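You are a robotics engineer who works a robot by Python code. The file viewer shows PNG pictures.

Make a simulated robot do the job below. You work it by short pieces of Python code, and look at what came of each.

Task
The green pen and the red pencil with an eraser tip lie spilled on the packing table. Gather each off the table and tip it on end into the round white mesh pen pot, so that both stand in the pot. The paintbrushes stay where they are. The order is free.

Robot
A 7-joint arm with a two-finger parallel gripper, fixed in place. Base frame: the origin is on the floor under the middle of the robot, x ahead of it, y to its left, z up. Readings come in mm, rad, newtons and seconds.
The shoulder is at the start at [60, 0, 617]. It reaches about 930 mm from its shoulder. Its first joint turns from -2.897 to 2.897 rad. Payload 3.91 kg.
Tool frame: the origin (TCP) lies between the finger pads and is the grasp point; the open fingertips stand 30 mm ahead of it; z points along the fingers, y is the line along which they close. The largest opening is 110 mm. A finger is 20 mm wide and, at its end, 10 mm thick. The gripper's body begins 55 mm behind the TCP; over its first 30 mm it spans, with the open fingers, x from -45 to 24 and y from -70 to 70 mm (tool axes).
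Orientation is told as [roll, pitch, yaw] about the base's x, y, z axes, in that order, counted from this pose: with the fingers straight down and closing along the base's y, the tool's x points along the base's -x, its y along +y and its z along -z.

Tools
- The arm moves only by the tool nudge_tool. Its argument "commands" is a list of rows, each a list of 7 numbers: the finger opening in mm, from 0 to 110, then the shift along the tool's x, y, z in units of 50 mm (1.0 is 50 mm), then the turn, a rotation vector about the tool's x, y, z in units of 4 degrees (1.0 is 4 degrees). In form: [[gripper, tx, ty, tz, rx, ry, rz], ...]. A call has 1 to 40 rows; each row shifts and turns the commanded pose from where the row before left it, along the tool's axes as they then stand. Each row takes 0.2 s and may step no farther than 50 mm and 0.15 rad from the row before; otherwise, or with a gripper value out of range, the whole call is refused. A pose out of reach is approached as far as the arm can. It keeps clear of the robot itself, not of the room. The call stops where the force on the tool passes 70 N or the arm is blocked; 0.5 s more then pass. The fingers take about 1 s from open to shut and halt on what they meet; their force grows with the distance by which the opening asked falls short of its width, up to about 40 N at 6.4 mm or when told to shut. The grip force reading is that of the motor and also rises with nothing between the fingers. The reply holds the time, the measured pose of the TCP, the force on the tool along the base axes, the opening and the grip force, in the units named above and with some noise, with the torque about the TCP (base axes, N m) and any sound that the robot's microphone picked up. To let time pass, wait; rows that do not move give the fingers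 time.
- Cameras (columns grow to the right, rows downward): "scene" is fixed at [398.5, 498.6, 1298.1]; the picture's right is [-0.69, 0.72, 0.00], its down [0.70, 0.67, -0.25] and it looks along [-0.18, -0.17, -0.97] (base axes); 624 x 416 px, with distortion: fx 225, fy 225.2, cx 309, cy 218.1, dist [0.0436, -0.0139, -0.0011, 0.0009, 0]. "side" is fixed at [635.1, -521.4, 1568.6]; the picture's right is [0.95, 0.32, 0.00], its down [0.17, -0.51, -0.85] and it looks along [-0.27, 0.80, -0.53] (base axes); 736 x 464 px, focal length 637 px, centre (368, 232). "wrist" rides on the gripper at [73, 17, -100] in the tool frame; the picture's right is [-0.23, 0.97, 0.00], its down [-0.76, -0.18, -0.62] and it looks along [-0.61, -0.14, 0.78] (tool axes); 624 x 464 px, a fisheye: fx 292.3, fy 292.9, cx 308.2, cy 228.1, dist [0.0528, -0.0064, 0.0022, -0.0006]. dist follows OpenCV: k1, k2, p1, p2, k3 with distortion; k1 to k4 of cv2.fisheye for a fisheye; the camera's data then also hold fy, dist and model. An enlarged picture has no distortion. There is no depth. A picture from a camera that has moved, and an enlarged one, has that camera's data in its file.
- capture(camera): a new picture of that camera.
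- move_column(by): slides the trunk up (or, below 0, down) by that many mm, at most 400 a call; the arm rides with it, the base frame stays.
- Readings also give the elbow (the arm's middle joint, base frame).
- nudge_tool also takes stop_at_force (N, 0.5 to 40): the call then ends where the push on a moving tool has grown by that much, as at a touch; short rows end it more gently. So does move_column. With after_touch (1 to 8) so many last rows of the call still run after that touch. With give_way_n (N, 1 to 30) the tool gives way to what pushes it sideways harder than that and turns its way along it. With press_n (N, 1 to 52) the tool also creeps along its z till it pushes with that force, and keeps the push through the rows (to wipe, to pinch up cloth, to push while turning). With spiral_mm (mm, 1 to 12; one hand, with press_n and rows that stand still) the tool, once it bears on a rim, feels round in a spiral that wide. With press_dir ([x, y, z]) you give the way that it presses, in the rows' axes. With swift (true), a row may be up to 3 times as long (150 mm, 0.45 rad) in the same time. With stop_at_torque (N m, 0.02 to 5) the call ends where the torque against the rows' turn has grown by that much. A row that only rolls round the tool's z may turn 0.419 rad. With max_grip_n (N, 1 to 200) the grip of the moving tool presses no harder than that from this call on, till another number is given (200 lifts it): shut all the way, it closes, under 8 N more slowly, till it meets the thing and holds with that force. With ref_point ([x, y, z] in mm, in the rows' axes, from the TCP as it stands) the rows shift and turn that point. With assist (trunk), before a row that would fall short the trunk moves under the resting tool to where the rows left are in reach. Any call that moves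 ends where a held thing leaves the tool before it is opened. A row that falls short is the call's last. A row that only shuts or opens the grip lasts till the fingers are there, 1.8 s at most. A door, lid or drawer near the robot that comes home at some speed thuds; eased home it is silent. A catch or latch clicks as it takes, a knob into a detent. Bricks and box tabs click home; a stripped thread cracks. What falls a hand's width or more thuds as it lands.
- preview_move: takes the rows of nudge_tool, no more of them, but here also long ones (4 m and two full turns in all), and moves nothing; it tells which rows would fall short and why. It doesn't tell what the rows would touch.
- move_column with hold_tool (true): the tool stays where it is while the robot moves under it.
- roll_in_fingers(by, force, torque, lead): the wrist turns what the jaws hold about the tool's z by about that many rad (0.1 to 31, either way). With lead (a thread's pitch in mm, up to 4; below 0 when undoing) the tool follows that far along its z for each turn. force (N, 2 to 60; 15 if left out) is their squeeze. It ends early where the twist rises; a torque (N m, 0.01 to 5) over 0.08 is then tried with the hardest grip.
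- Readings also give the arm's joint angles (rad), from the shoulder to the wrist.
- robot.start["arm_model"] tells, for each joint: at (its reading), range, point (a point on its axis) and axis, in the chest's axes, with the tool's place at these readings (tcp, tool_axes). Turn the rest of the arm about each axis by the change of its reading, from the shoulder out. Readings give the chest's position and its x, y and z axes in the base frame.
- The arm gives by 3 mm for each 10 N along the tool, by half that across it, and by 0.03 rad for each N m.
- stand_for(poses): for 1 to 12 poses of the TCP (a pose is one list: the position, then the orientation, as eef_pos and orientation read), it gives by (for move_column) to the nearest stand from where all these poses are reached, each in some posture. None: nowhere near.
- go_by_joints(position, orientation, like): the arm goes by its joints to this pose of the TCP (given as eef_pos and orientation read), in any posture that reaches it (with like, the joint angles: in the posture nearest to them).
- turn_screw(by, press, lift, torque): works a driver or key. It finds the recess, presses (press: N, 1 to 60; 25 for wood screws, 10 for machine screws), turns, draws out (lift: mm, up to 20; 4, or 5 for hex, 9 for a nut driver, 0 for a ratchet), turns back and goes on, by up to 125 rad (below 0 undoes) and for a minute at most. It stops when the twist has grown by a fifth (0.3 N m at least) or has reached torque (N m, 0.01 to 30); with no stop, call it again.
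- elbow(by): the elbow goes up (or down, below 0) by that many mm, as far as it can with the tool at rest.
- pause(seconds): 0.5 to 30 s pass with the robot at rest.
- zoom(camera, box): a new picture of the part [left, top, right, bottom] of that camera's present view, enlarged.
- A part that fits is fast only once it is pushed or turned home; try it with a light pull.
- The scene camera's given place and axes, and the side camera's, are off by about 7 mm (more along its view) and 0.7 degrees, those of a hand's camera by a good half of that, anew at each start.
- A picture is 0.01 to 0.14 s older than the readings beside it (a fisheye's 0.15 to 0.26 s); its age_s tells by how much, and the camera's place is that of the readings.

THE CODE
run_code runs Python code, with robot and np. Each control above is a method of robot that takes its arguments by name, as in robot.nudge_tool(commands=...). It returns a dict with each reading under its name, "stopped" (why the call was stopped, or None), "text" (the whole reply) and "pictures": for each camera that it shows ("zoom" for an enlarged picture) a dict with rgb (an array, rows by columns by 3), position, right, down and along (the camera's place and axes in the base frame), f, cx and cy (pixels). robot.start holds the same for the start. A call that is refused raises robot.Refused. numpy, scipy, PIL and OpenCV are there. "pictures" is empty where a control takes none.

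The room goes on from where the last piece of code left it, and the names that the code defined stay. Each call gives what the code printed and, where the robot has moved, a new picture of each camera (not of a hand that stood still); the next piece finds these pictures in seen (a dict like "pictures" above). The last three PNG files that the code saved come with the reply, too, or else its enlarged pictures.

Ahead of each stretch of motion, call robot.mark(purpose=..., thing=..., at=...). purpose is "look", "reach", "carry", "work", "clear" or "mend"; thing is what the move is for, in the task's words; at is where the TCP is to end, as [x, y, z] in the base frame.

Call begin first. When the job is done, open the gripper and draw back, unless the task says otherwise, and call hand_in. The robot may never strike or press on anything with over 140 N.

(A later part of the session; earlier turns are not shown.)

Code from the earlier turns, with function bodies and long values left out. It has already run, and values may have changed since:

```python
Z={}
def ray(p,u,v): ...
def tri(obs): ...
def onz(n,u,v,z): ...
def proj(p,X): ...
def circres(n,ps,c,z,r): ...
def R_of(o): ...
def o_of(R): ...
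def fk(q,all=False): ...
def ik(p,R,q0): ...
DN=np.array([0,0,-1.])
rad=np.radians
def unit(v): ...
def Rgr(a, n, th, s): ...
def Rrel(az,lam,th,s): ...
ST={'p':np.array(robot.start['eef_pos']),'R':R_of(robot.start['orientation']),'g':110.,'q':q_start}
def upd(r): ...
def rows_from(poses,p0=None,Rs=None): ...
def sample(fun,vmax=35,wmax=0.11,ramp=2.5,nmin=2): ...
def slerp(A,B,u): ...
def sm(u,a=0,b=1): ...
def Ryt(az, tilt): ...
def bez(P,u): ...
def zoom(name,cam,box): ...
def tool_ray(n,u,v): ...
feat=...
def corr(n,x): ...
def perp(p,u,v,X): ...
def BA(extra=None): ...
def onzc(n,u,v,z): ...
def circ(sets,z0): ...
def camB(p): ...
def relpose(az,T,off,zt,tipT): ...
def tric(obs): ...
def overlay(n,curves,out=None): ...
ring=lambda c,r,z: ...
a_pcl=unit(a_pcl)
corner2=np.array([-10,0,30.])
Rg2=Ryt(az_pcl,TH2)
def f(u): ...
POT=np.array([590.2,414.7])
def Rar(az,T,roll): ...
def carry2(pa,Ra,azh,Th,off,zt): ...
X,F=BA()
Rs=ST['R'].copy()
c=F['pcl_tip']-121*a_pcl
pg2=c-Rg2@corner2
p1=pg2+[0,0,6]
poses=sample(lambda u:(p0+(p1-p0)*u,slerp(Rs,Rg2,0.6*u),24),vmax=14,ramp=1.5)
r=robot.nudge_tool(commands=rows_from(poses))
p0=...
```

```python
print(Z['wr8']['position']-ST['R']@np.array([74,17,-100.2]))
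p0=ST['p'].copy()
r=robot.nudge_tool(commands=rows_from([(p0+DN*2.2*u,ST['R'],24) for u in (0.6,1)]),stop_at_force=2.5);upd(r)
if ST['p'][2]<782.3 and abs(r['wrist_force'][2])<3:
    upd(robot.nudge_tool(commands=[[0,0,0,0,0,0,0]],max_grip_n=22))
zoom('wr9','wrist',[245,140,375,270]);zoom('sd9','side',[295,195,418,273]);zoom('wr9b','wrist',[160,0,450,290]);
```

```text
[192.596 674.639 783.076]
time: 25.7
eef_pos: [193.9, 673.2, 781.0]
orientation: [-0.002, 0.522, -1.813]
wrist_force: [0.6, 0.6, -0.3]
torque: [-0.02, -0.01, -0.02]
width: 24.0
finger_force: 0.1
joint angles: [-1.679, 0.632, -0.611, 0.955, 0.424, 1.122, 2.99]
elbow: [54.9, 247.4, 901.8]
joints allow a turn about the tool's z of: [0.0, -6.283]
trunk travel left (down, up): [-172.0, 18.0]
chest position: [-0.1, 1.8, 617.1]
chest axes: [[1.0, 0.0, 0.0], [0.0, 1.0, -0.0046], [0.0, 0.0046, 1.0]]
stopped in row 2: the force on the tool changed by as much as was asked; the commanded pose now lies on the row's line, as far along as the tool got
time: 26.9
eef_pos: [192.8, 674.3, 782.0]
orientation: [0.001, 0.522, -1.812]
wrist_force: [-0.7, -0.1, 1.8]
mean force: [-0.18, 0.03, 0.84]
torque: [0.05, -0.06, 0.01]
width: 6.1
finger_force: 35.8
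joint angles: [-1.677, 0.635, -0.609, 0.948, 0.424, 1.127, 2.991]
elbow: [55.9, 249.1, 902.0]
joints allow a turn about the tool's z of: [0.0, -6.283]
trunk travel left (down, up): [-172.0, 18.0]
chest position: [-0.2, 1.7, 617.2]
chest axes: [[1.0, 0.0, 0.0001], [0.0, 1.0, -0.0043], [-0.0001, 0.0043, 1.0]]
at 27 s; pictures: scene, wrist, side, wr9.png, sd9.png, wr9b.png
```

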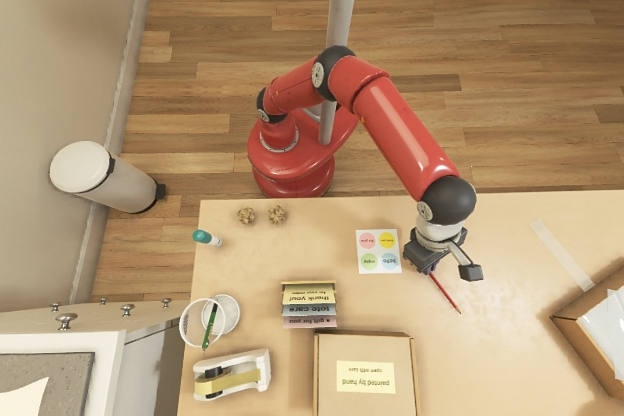

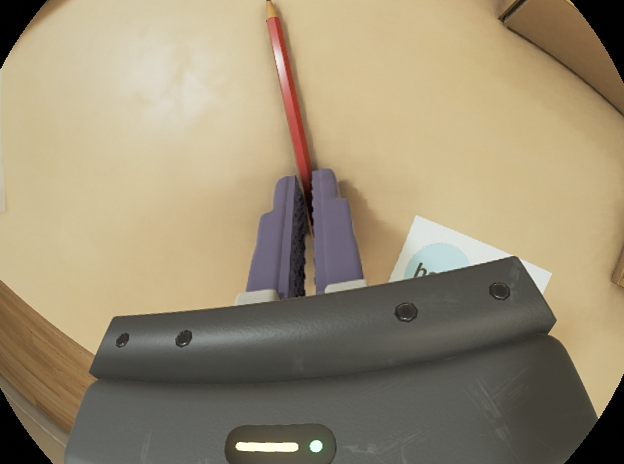

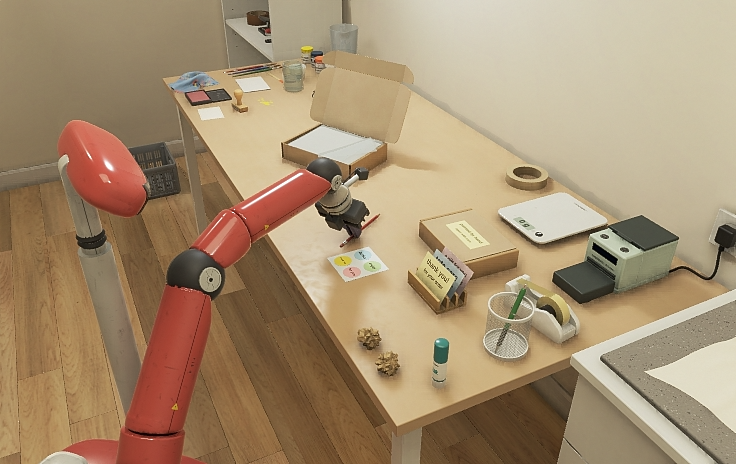

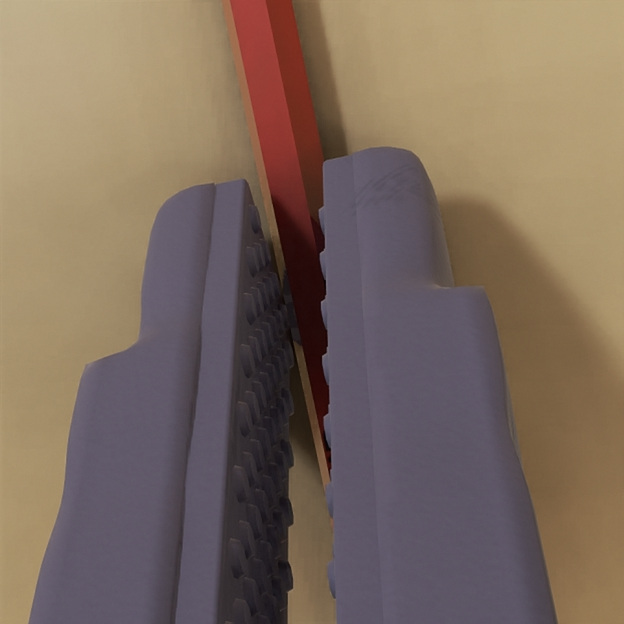

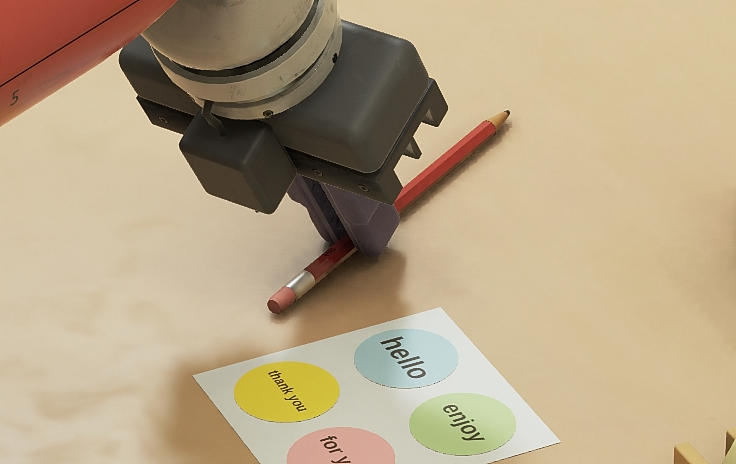

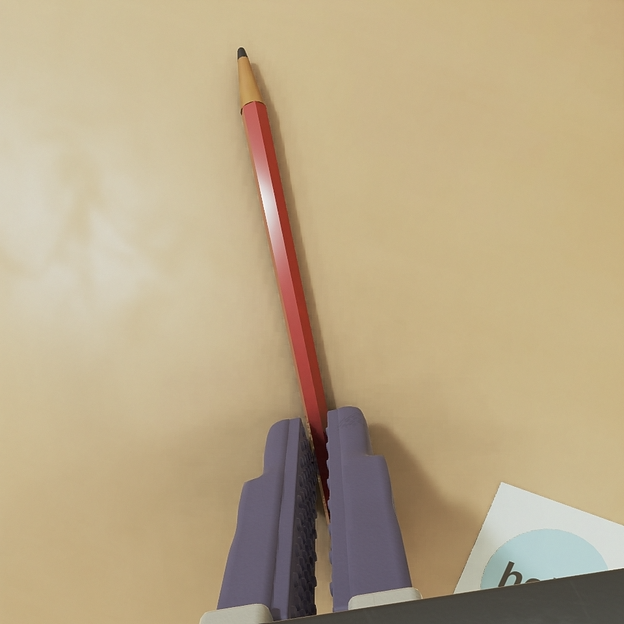

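```python
pb_=tric([('sc7',226,371),('sd7p',445,50)]);pt_=tric([('sc7',296,97),('sd7p',280,416)]);print(pb_,pt_)
pm=np.array([193.2,673.8,781.8])
tip2=ST['R'].T@(F['pcl_tip']-pm);end2=ST['R'].T@(F['pcl_end']-pm);print(tip2,end2);tip2[1]=0;end2[1]=0
AZ2=rad(5)
ps=carry2(ST['p'].copy(),ST['R'].copy(),AZ2,rad(61),np.array([14,-12]),869);rows=rows_from(ps)
pr2,Rr2=relpose(AZ2+np.pi,-rad(49),np.array([8,-12]),755,tip2)
q2=ST['q']
for P,Q,g in ps[::3]+[ps[-1],(pr2,Rr2,0)]:
    q2,e=ik(P,Q,q2);print(P,P+Q@tip2,P+Q@end2,P+Q@[95,17,-85],q2,round(e,1))
print(len(ps),robot.preview_move(commands=rows_from(ps+[((ps[-1][0]+pr2)/2,slerp(ps[-1][1],Rr2,0.5),0),(pr2,Rr2,0)]))['text'])
A=np.linspace(pt_[0],pb_[0],100)
th=ps[-1][0]+ps[-1][1]@tip2;tr=pr2+Rr2@tip2
for u in np.linspace(0,1,6):
    R=slerp(ps[-1][1],Rr2,u);tp=th+(tr-th)*u;B=np.linspace(tp,tp+R@(end2-tip2),100)
    print(round(u,1),np.linalg.norm(A[:,None]-B[None],axis=2).min().round(1))
```

```text
(array([608.538, 456.005, 871.541]), [0.4, 0.4]) (array([575.698, 383.171, 756.852]), [0.0, 0.0])
[95.048  0.335 85.847] [-55.97    0.685  -0.939]
[192.925 672.79  787.971] [223.025 794.58  762.182] [181.268 625.489 760.397] [218.626 706.381 909.421] [-1.678  0.637 -0.611  0.937  0.423  1.127  2.996] 0.0
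[206.623 645.085 842.924] [214.759 771.842 826.478] [210.089 598.296 812.39 ] [203.059 675.197 967.902] [-1.69   0.511 -0.599  1.005  0.344  1.076  2.735] 0.0
[233.131 610.094 882.617] [212.63  734.783 861.731] [256.877 566.385 856.94 ] [187.284 636.099 999.923] [-1.68   0.391 -0.576  1.086  0.23   1.021  2.365] 0.0
[267.563 573.363 913.823] [228.048 688.866 875.074] [306.845 535.672 900.788] [ 183.633  591.752 1009.514] [-1.657  0.294 -0.561  1.148  0.109  0.979  2.002] 0.0
[310.721 535.002 940.113] [266.979 635.843 874.374] [357.81  505.155 945.147] [ 198.807  544.477 1002.759] [-1.619  0.223 -0.559  1.185 -0.015  0.95   1.645] 0.0
[365.538 494.816 962.589] [334.582 575.173 867.782] [411.456 474.228 987.109] [239.205 496.061 986.62 ] [-1.56   0.189 -0.574  1.189 -0.136  0.934  1.292] 0.0
[438.118 452.778 980.966] [433.823 504.475 863.864] [ 475.598  442.931 1021.362] [310.127 448.743 969.083] [-1.458  0.223 -0.607  1.131 -0.24   0.933  0.957] 0.0
[522.459 416.75  991.527] [542.798 436.395 866.61 ] [ 551.502  416.041 1039.377] [398.501 415.589 957.293] [-1.291  0.361 -0.64   0.96  -0.286  0.976  0.72 ] 0.0
[575.307 400.172 993.751] [604.2 402.7 869. ] [ 601.52   402.466 1043.159] [453.884 406.614 951.871] [-1.147  0.507 -0.651  0.752 -0.276  1.06   0.641] 0.0
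[575.307 400.172 993.751] [604.2 402.7 869. ] [ 601.52   402.466 1043.159] [453.884 406.614 951.871] [-1.147  0.507 -0.651  0.752 -0.276  1.06   0.641] 0.0
[595.777 402.488 883.055] [598.2 402.7 755. ] [631.651 405.627 925.912] [468.3   408.4   867.122] [-1.103  0.529 -0.594  0.948 -0.184  1.01   0.64 ] 0.0
25 every row is in reach
0.0 43.7
0.2 32.1
0.4 21.5
0.6 14.8
0.8 15.8
1.0 19.4
at 27 s; pictures: scene, wrist, side
```

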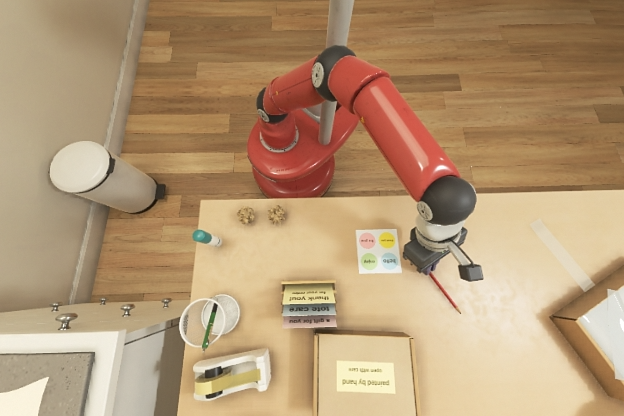

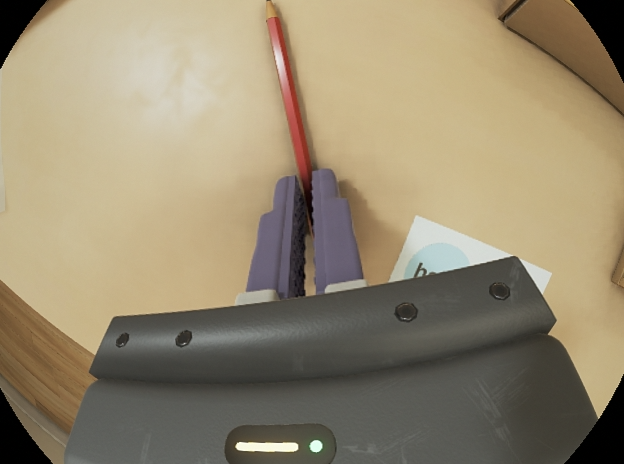

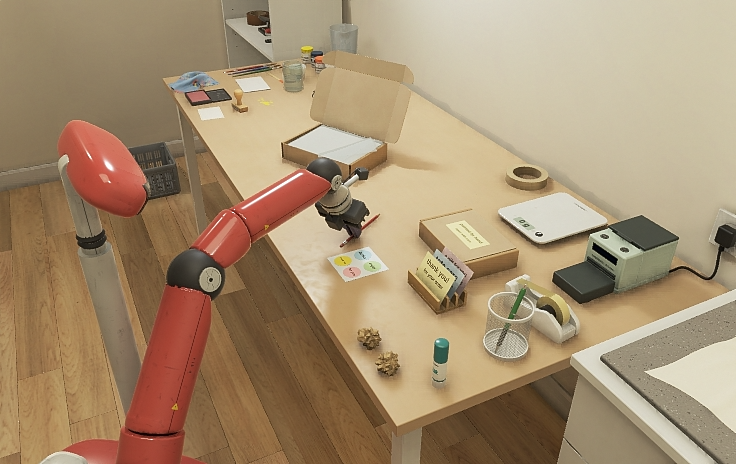

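```python
pr2,Rr2=relpose(AZ2+np.pi,-rad(49),np.array([8,-12]),756,tip2)
robot.mark(purpose='carry',thing='red pencil with an eraser tip',at=[float(x) for x in pr2])
upd(robot.nudge_tool(commands=rows));print(ST['p']+ST['R']@tip2)
```

```text
time: 32.4
eef_pos: [579.1, 400.3, 990.4]
orientation: [0.005, -1.062, 0.081]
wrist_force: [-0.4, -0.1, 0.3]
torque: [0.01, -0.01, 0.0]
width: 6.1
finger_force: 35.5
joint angles: [-1.147, 0.501, -0.656, 0.764, -0.271, 1.049, 0.641]
elbow: [166.7, 176.9, 929.4]
joints allow a turn about the tool's z of: [2.618, -3.84]
trunk travel left (down, up): [-172.0, 18.0]
chest position: [0.9, 1.6, 617.3]
chest axes: [[1.0, 0.0, -0.0015], [0.0, 1.0, -0.0035], [0.0015, 0.0035, 1.0]]
[607.643 403.048 865.573]
at 32 s; pictures: scene, wrist, side
```

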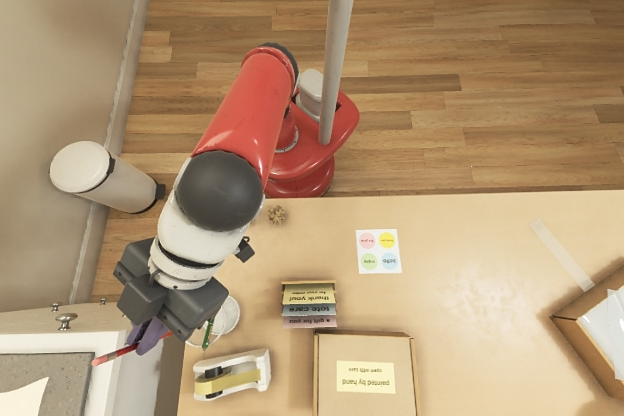

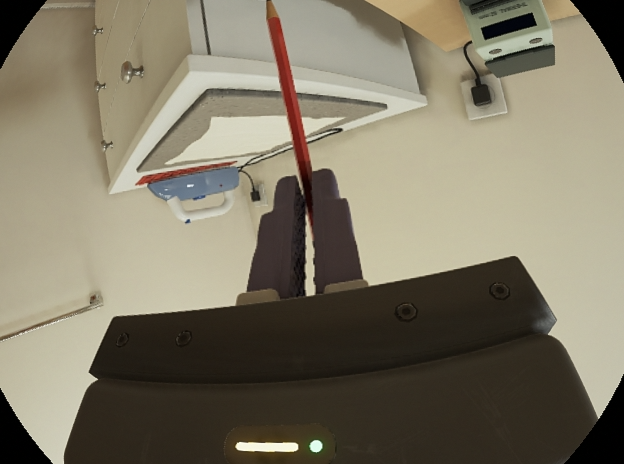

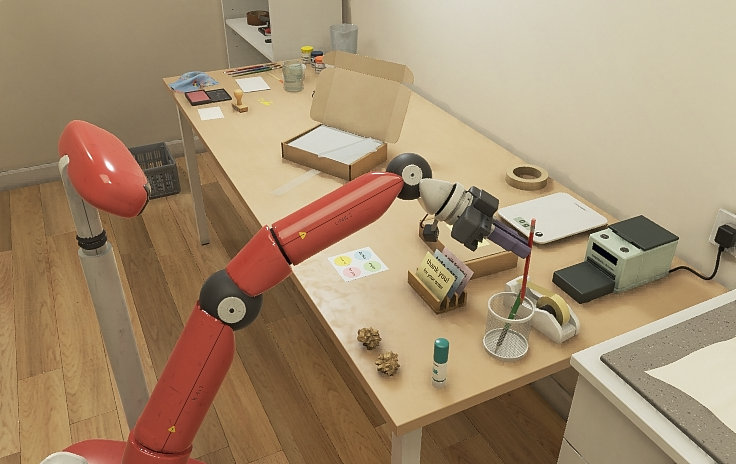

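```python
zoom('wr10','wrist',[160,0,450,290]);zoom('sd10','side',[400,190,660,354]);zoom('sc10','scene',[90,250,270,370]);
```

```text
at 32 s; pictures: wr10.png, sd10.png, sc10.png
```

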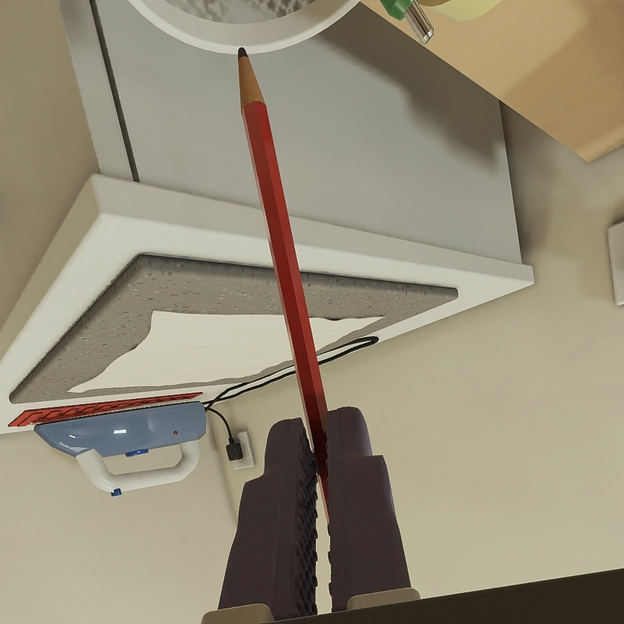

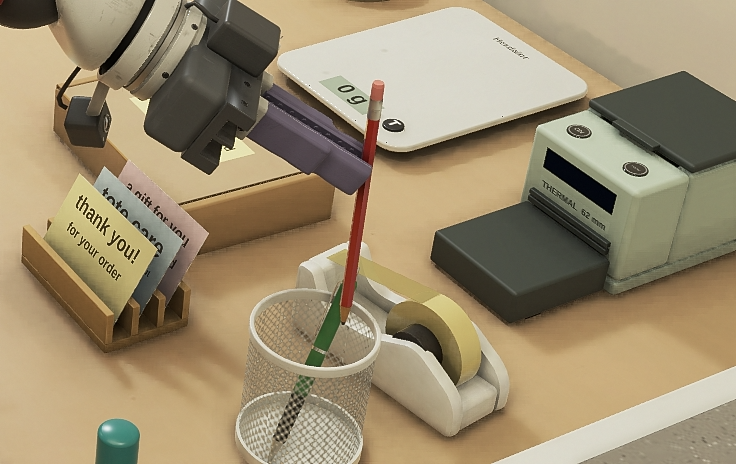

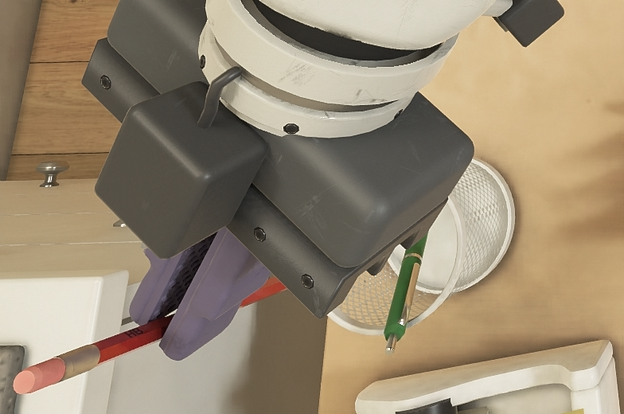

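```python
print(tric([('wr10',241,48),('sd10',344,324)]))
p0=ST['p'].copy();Rs=ST['R'].copy();t0=p0+Rs@tip2
t1=np.r_[POT+[9,-12],775]
def f(u):
    R=slerp(Rs,Rr2,u);return t0+(t1-t0)*u-R@tip2,R,0
r=robot.nudge_tool(commands=rows_from(sample(f,vmax=22,wmax=0.08,ramp=2)));upd(r);print('tip',ST['p']+ST['R']@tip2,t1)
if not r['stopped'] and np.linalg.norm(ST['p']+ST['R']@tip2-t1)<6:
    p0=ST['p'].copy();Rs=ST['R'].copy()
    poses=sample(lambda u:(p0+(pr2-p0)*u,slerp(Rs,Rr2,u),0),vmax=5,ramp=1.5)
    upd(robot.nudge_tool(commands=rows_from(poses),stop_at_force=2.5));print('tip',ST['p']+ST['R']@tip2,pr2)
zoom('wr11','wrist',[160,0,450,290]);zoom('sd11','side',[400,230,620,369]);zoom('sc11','scene',[125,265,275,365]);
```

```text
(array([607.251, 403.719, 864.222]), [0.4, 0.4])
time: 34.5
eef_pos: [595.1, 402.7, 903.2]
orientation: [-0.002, -0.855, 0.099]
wrist_force: [0.0, -0.4, 0.0]
torque: [-0.02, -0.02, 0.03]
width: 6.1
finger_force: 36.0
joint angles: [-1.075, 0.534, -0.574, 0.864, -0.169, 1.073, 0.607]
elbow: [183.9, 182.0, 924.6]
joints allow a turn about the tool's z of: [2.618, -3.84]
trunk travel left (down, up): [-172.0, 18.0]
chest position: [1.1, 1.6, 617.3]
chest axes: [[1.0, 0.0, -0.0017], [0.0, 1.0, -0.0035], [0.0017, 0.0035, 1.0]]
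tip [597.51  402.767 775.145] [599.2 402.7 775. ]
time: 36.2
eef_pos: [596.2, 402.1, 884.9]
orientation: [-0.006, -0.855, 0.088]
wrist_force: [0.6, 0.2, 0.0]
torque: [-0.04, -0.02, 0.0]
width: 6.1
finger_force: 35.2
joint angles: [-1.098, 0.522, -0.586, 0.941, -0.19, 1.019, 0.637]
elbow: [175.2, 178.5, 927.1]
joints allow a turn about the tool's z of: [2.618, -3.84]
trunk travel left (down, up): [-172.0, 18.0]
chest position: [1.1, 1.6, 617.3]
chest axes: [[1.0, 0.0, -0.0017], [0.0, 1.0, -0.0035], [0.0017, 0.0035, 1.0]]
tip [598.64  401.798 756.846] [595.777 402.488 884.055]
at 36 s; pictures: scene, wrist, side, wr11.png, sd11.png, sc11.png
```

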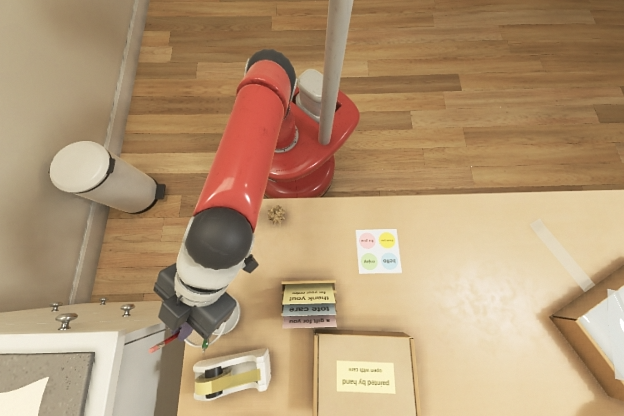

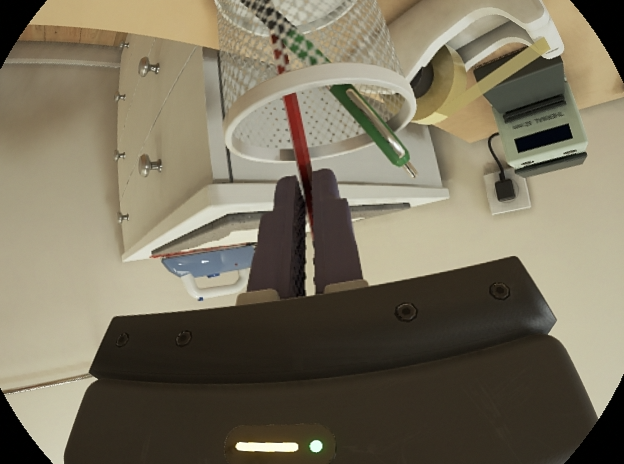

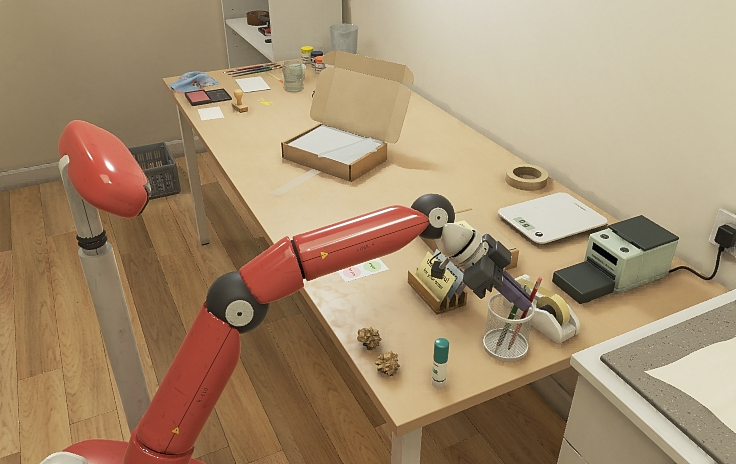

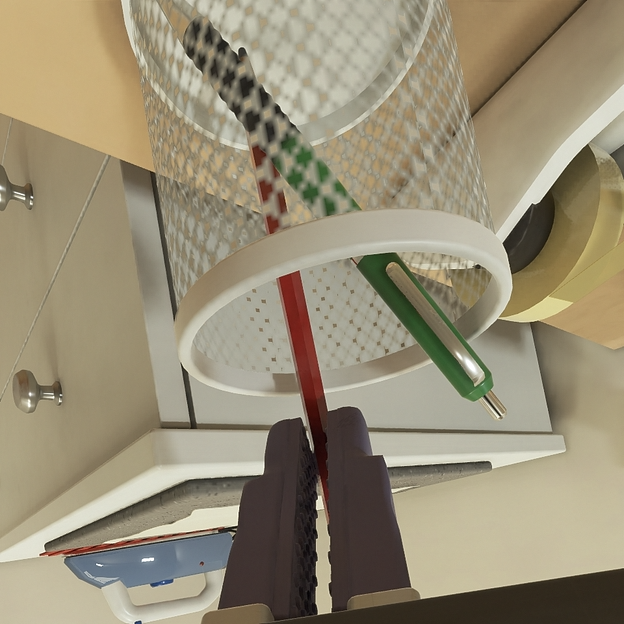

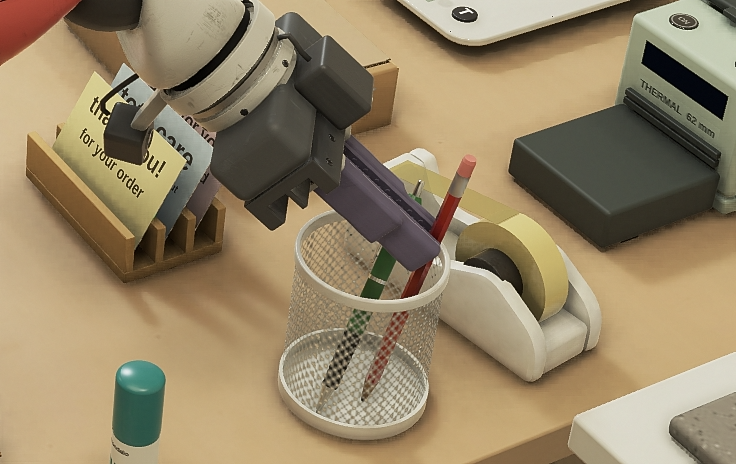

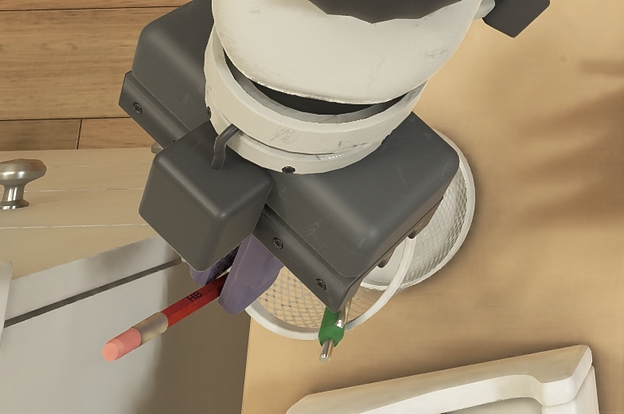

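```python
pend=ST['p']-100*ST['R'][:,2]+[0,0,15]
robot.mark(purpose='clear',thing='red pencil with an eraser tip',at=[float(x) for x in pend])
upd(robot.nudge_tool(commands=[[22,0,0,0,0,0,0]]))
zoom('wr12','wrist',[160,0,450,290]);zoom('sd12','side',[400,230,620,369]);
```

```text
time: 36.8
eef_pos: [596.6, 402.5, 884.6]
orientation: [-0.006, -0.851, 0.09]
wrist_force: [0.1, 0.2, 0.0]
mean force: [0.53, 0.14, 0.27]
torque: [0.01, -0.02, 0.01]
width: 22.4
finger_force: 0.1
joint angles: [-1.096, 0.524, -0.585, 0.937, -0.188, 1.023, 0.635]
elbow: [176.5, 176.7, 925.2]
joints allow a turn about the tool's z of: [2.618, -3.84]
trunk travel left (down, up): [-172.0, 18.0]
chest position: [1.1, 1.6, 617.3]
chest axes: [[1.0, 0.0, -0.0017], [0.0, 1.0, -0.0035], [0.0017, 0.0035, 1.0]]
at 37 s; pictures: scene, wrist, side, wr12.png, sd12.png
```

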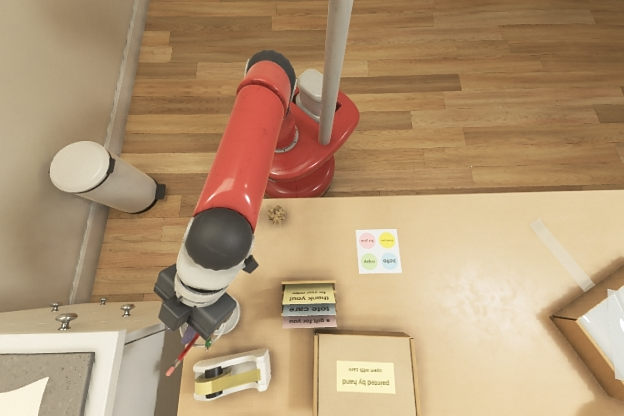

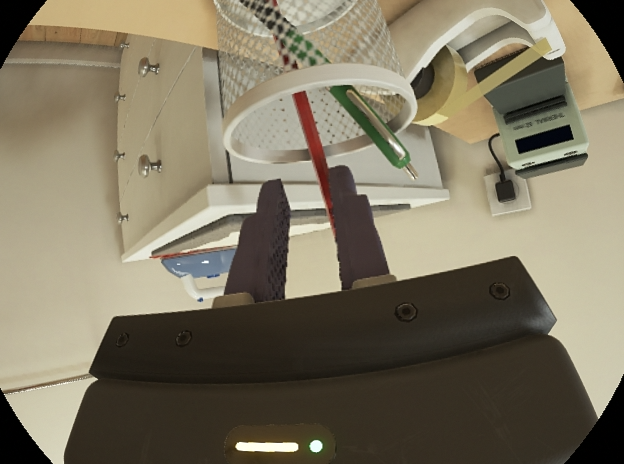

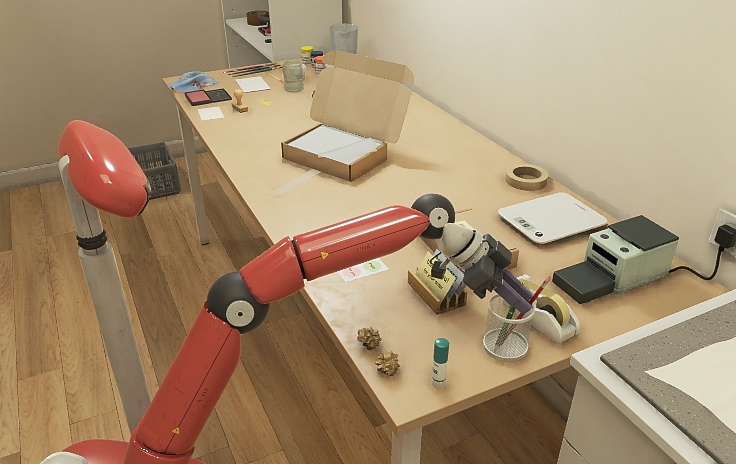

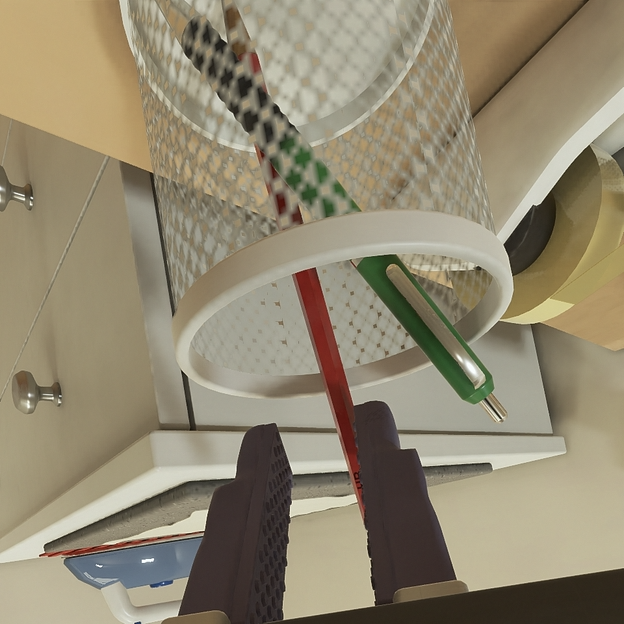

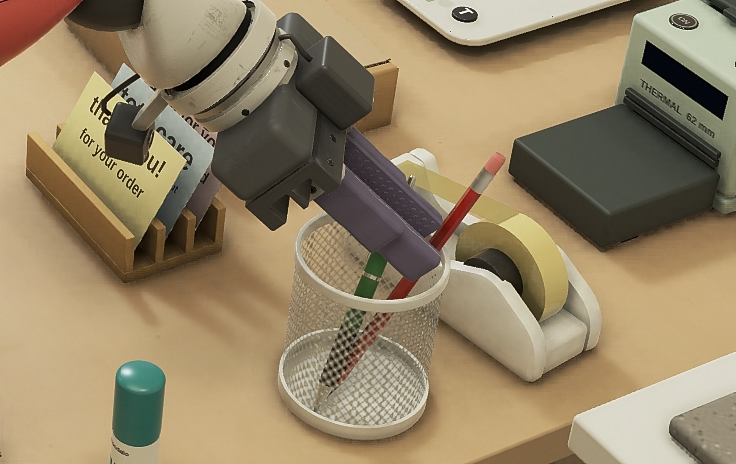

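```python
p0=ST['p'].copy();Rs=ST['R'].copy();pend=p0-125*Rs[:,2]+[0,0,10]
robot.mark(purpose='clear',thing='red pencil with an eraser tip',at=[float(x) for x in pend])
poses=sample(lambda u:(p0+(pend-p0)*u,Rs,22 if u<0.4 else 110),vmax=28,ramp=2.5)
upd(robot.nudge_tool(commands=rows_from(poses)))
```

```text
time: 38.8
eef_pos: [501.8, 394.5, 976.8]
orientation: [-0.003, -0.856, 0.086]
wrist_force: [-0.5, 0.5, -0.8]
torque: [-0.01, -0.02, 0.01]
width: 109.3
finger_force: 0.1
joint angles: [-1.265, 0.384, -0.606, 0.869, -0.302, 1.264, 0.679]
elbow: [128.5, 155.7, 951.8]
joints allow a turn about the tool's z of: [2.618, -3.84]
trunk travel left (down, up): [-172.0, 18.0]
chest position: [0.6, 1.4, 617.3]
chest axes: [[1.0, 0.0, -0.001], [0.0, 1.0, -0.0033], [0.001, 0.0033, 1.0]]
at 39 s; pictures: scene, wrist, side
```

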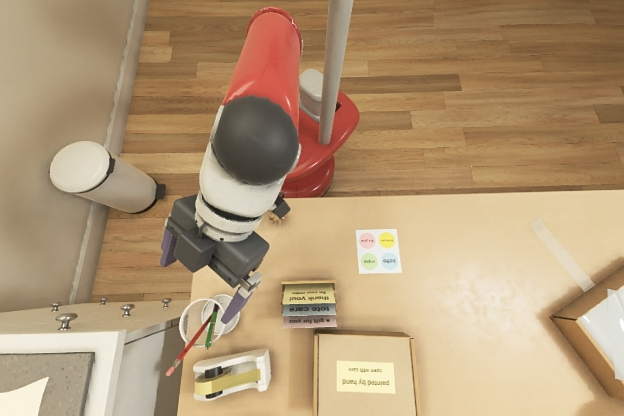

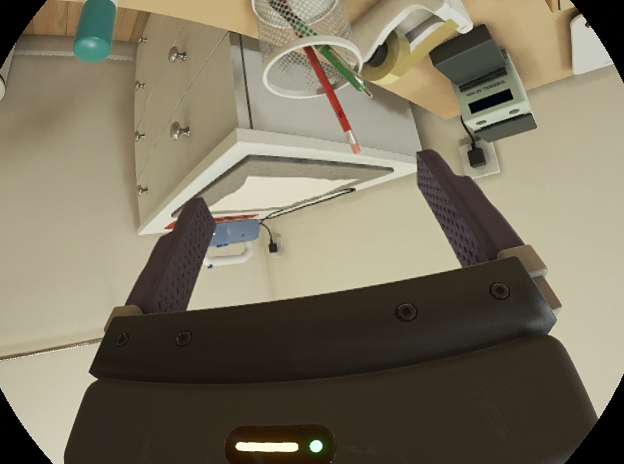

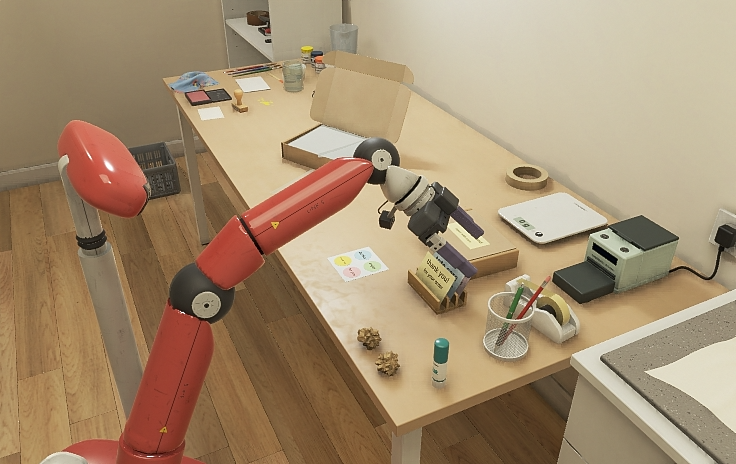

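```python
zoom('sd13','side',[440,260,600,364]);zoom('sc13','scene',[150,280,285,385]);zoom('sd13a','side',[330,190,690,417]);
```

```text
at 39 s; pictures: sd13.png, sc13.png, sd13a.png
```

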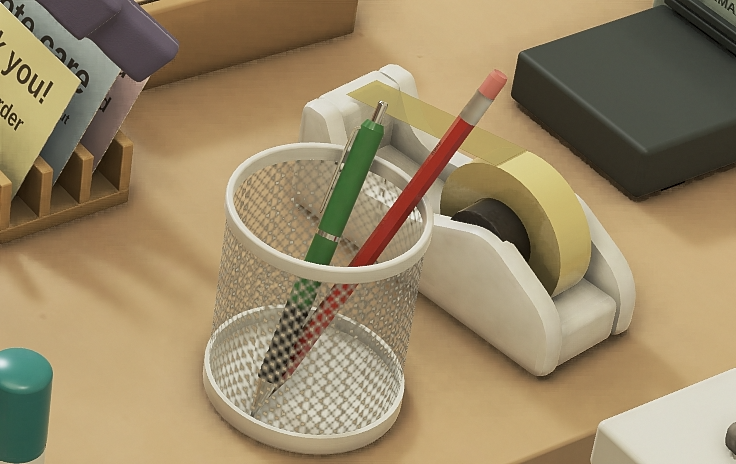

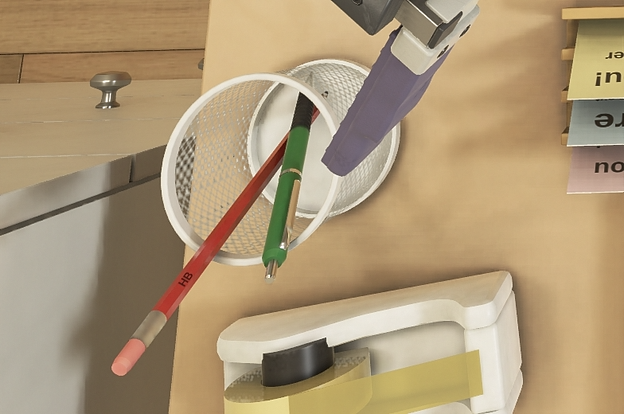

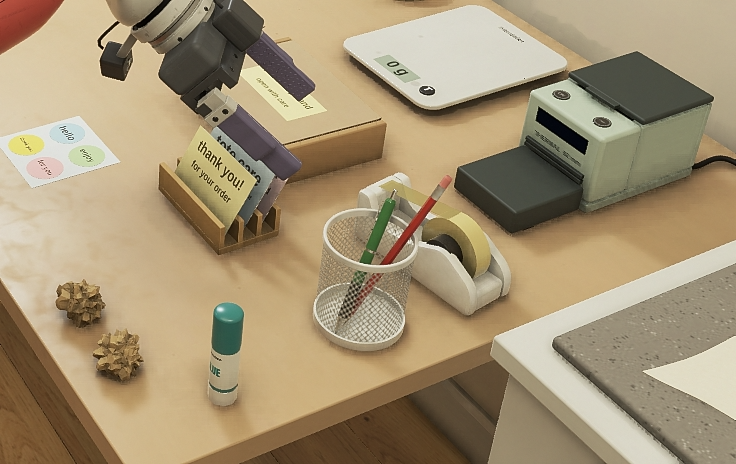

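Request:
hand_in()

```text
Handed in.
```

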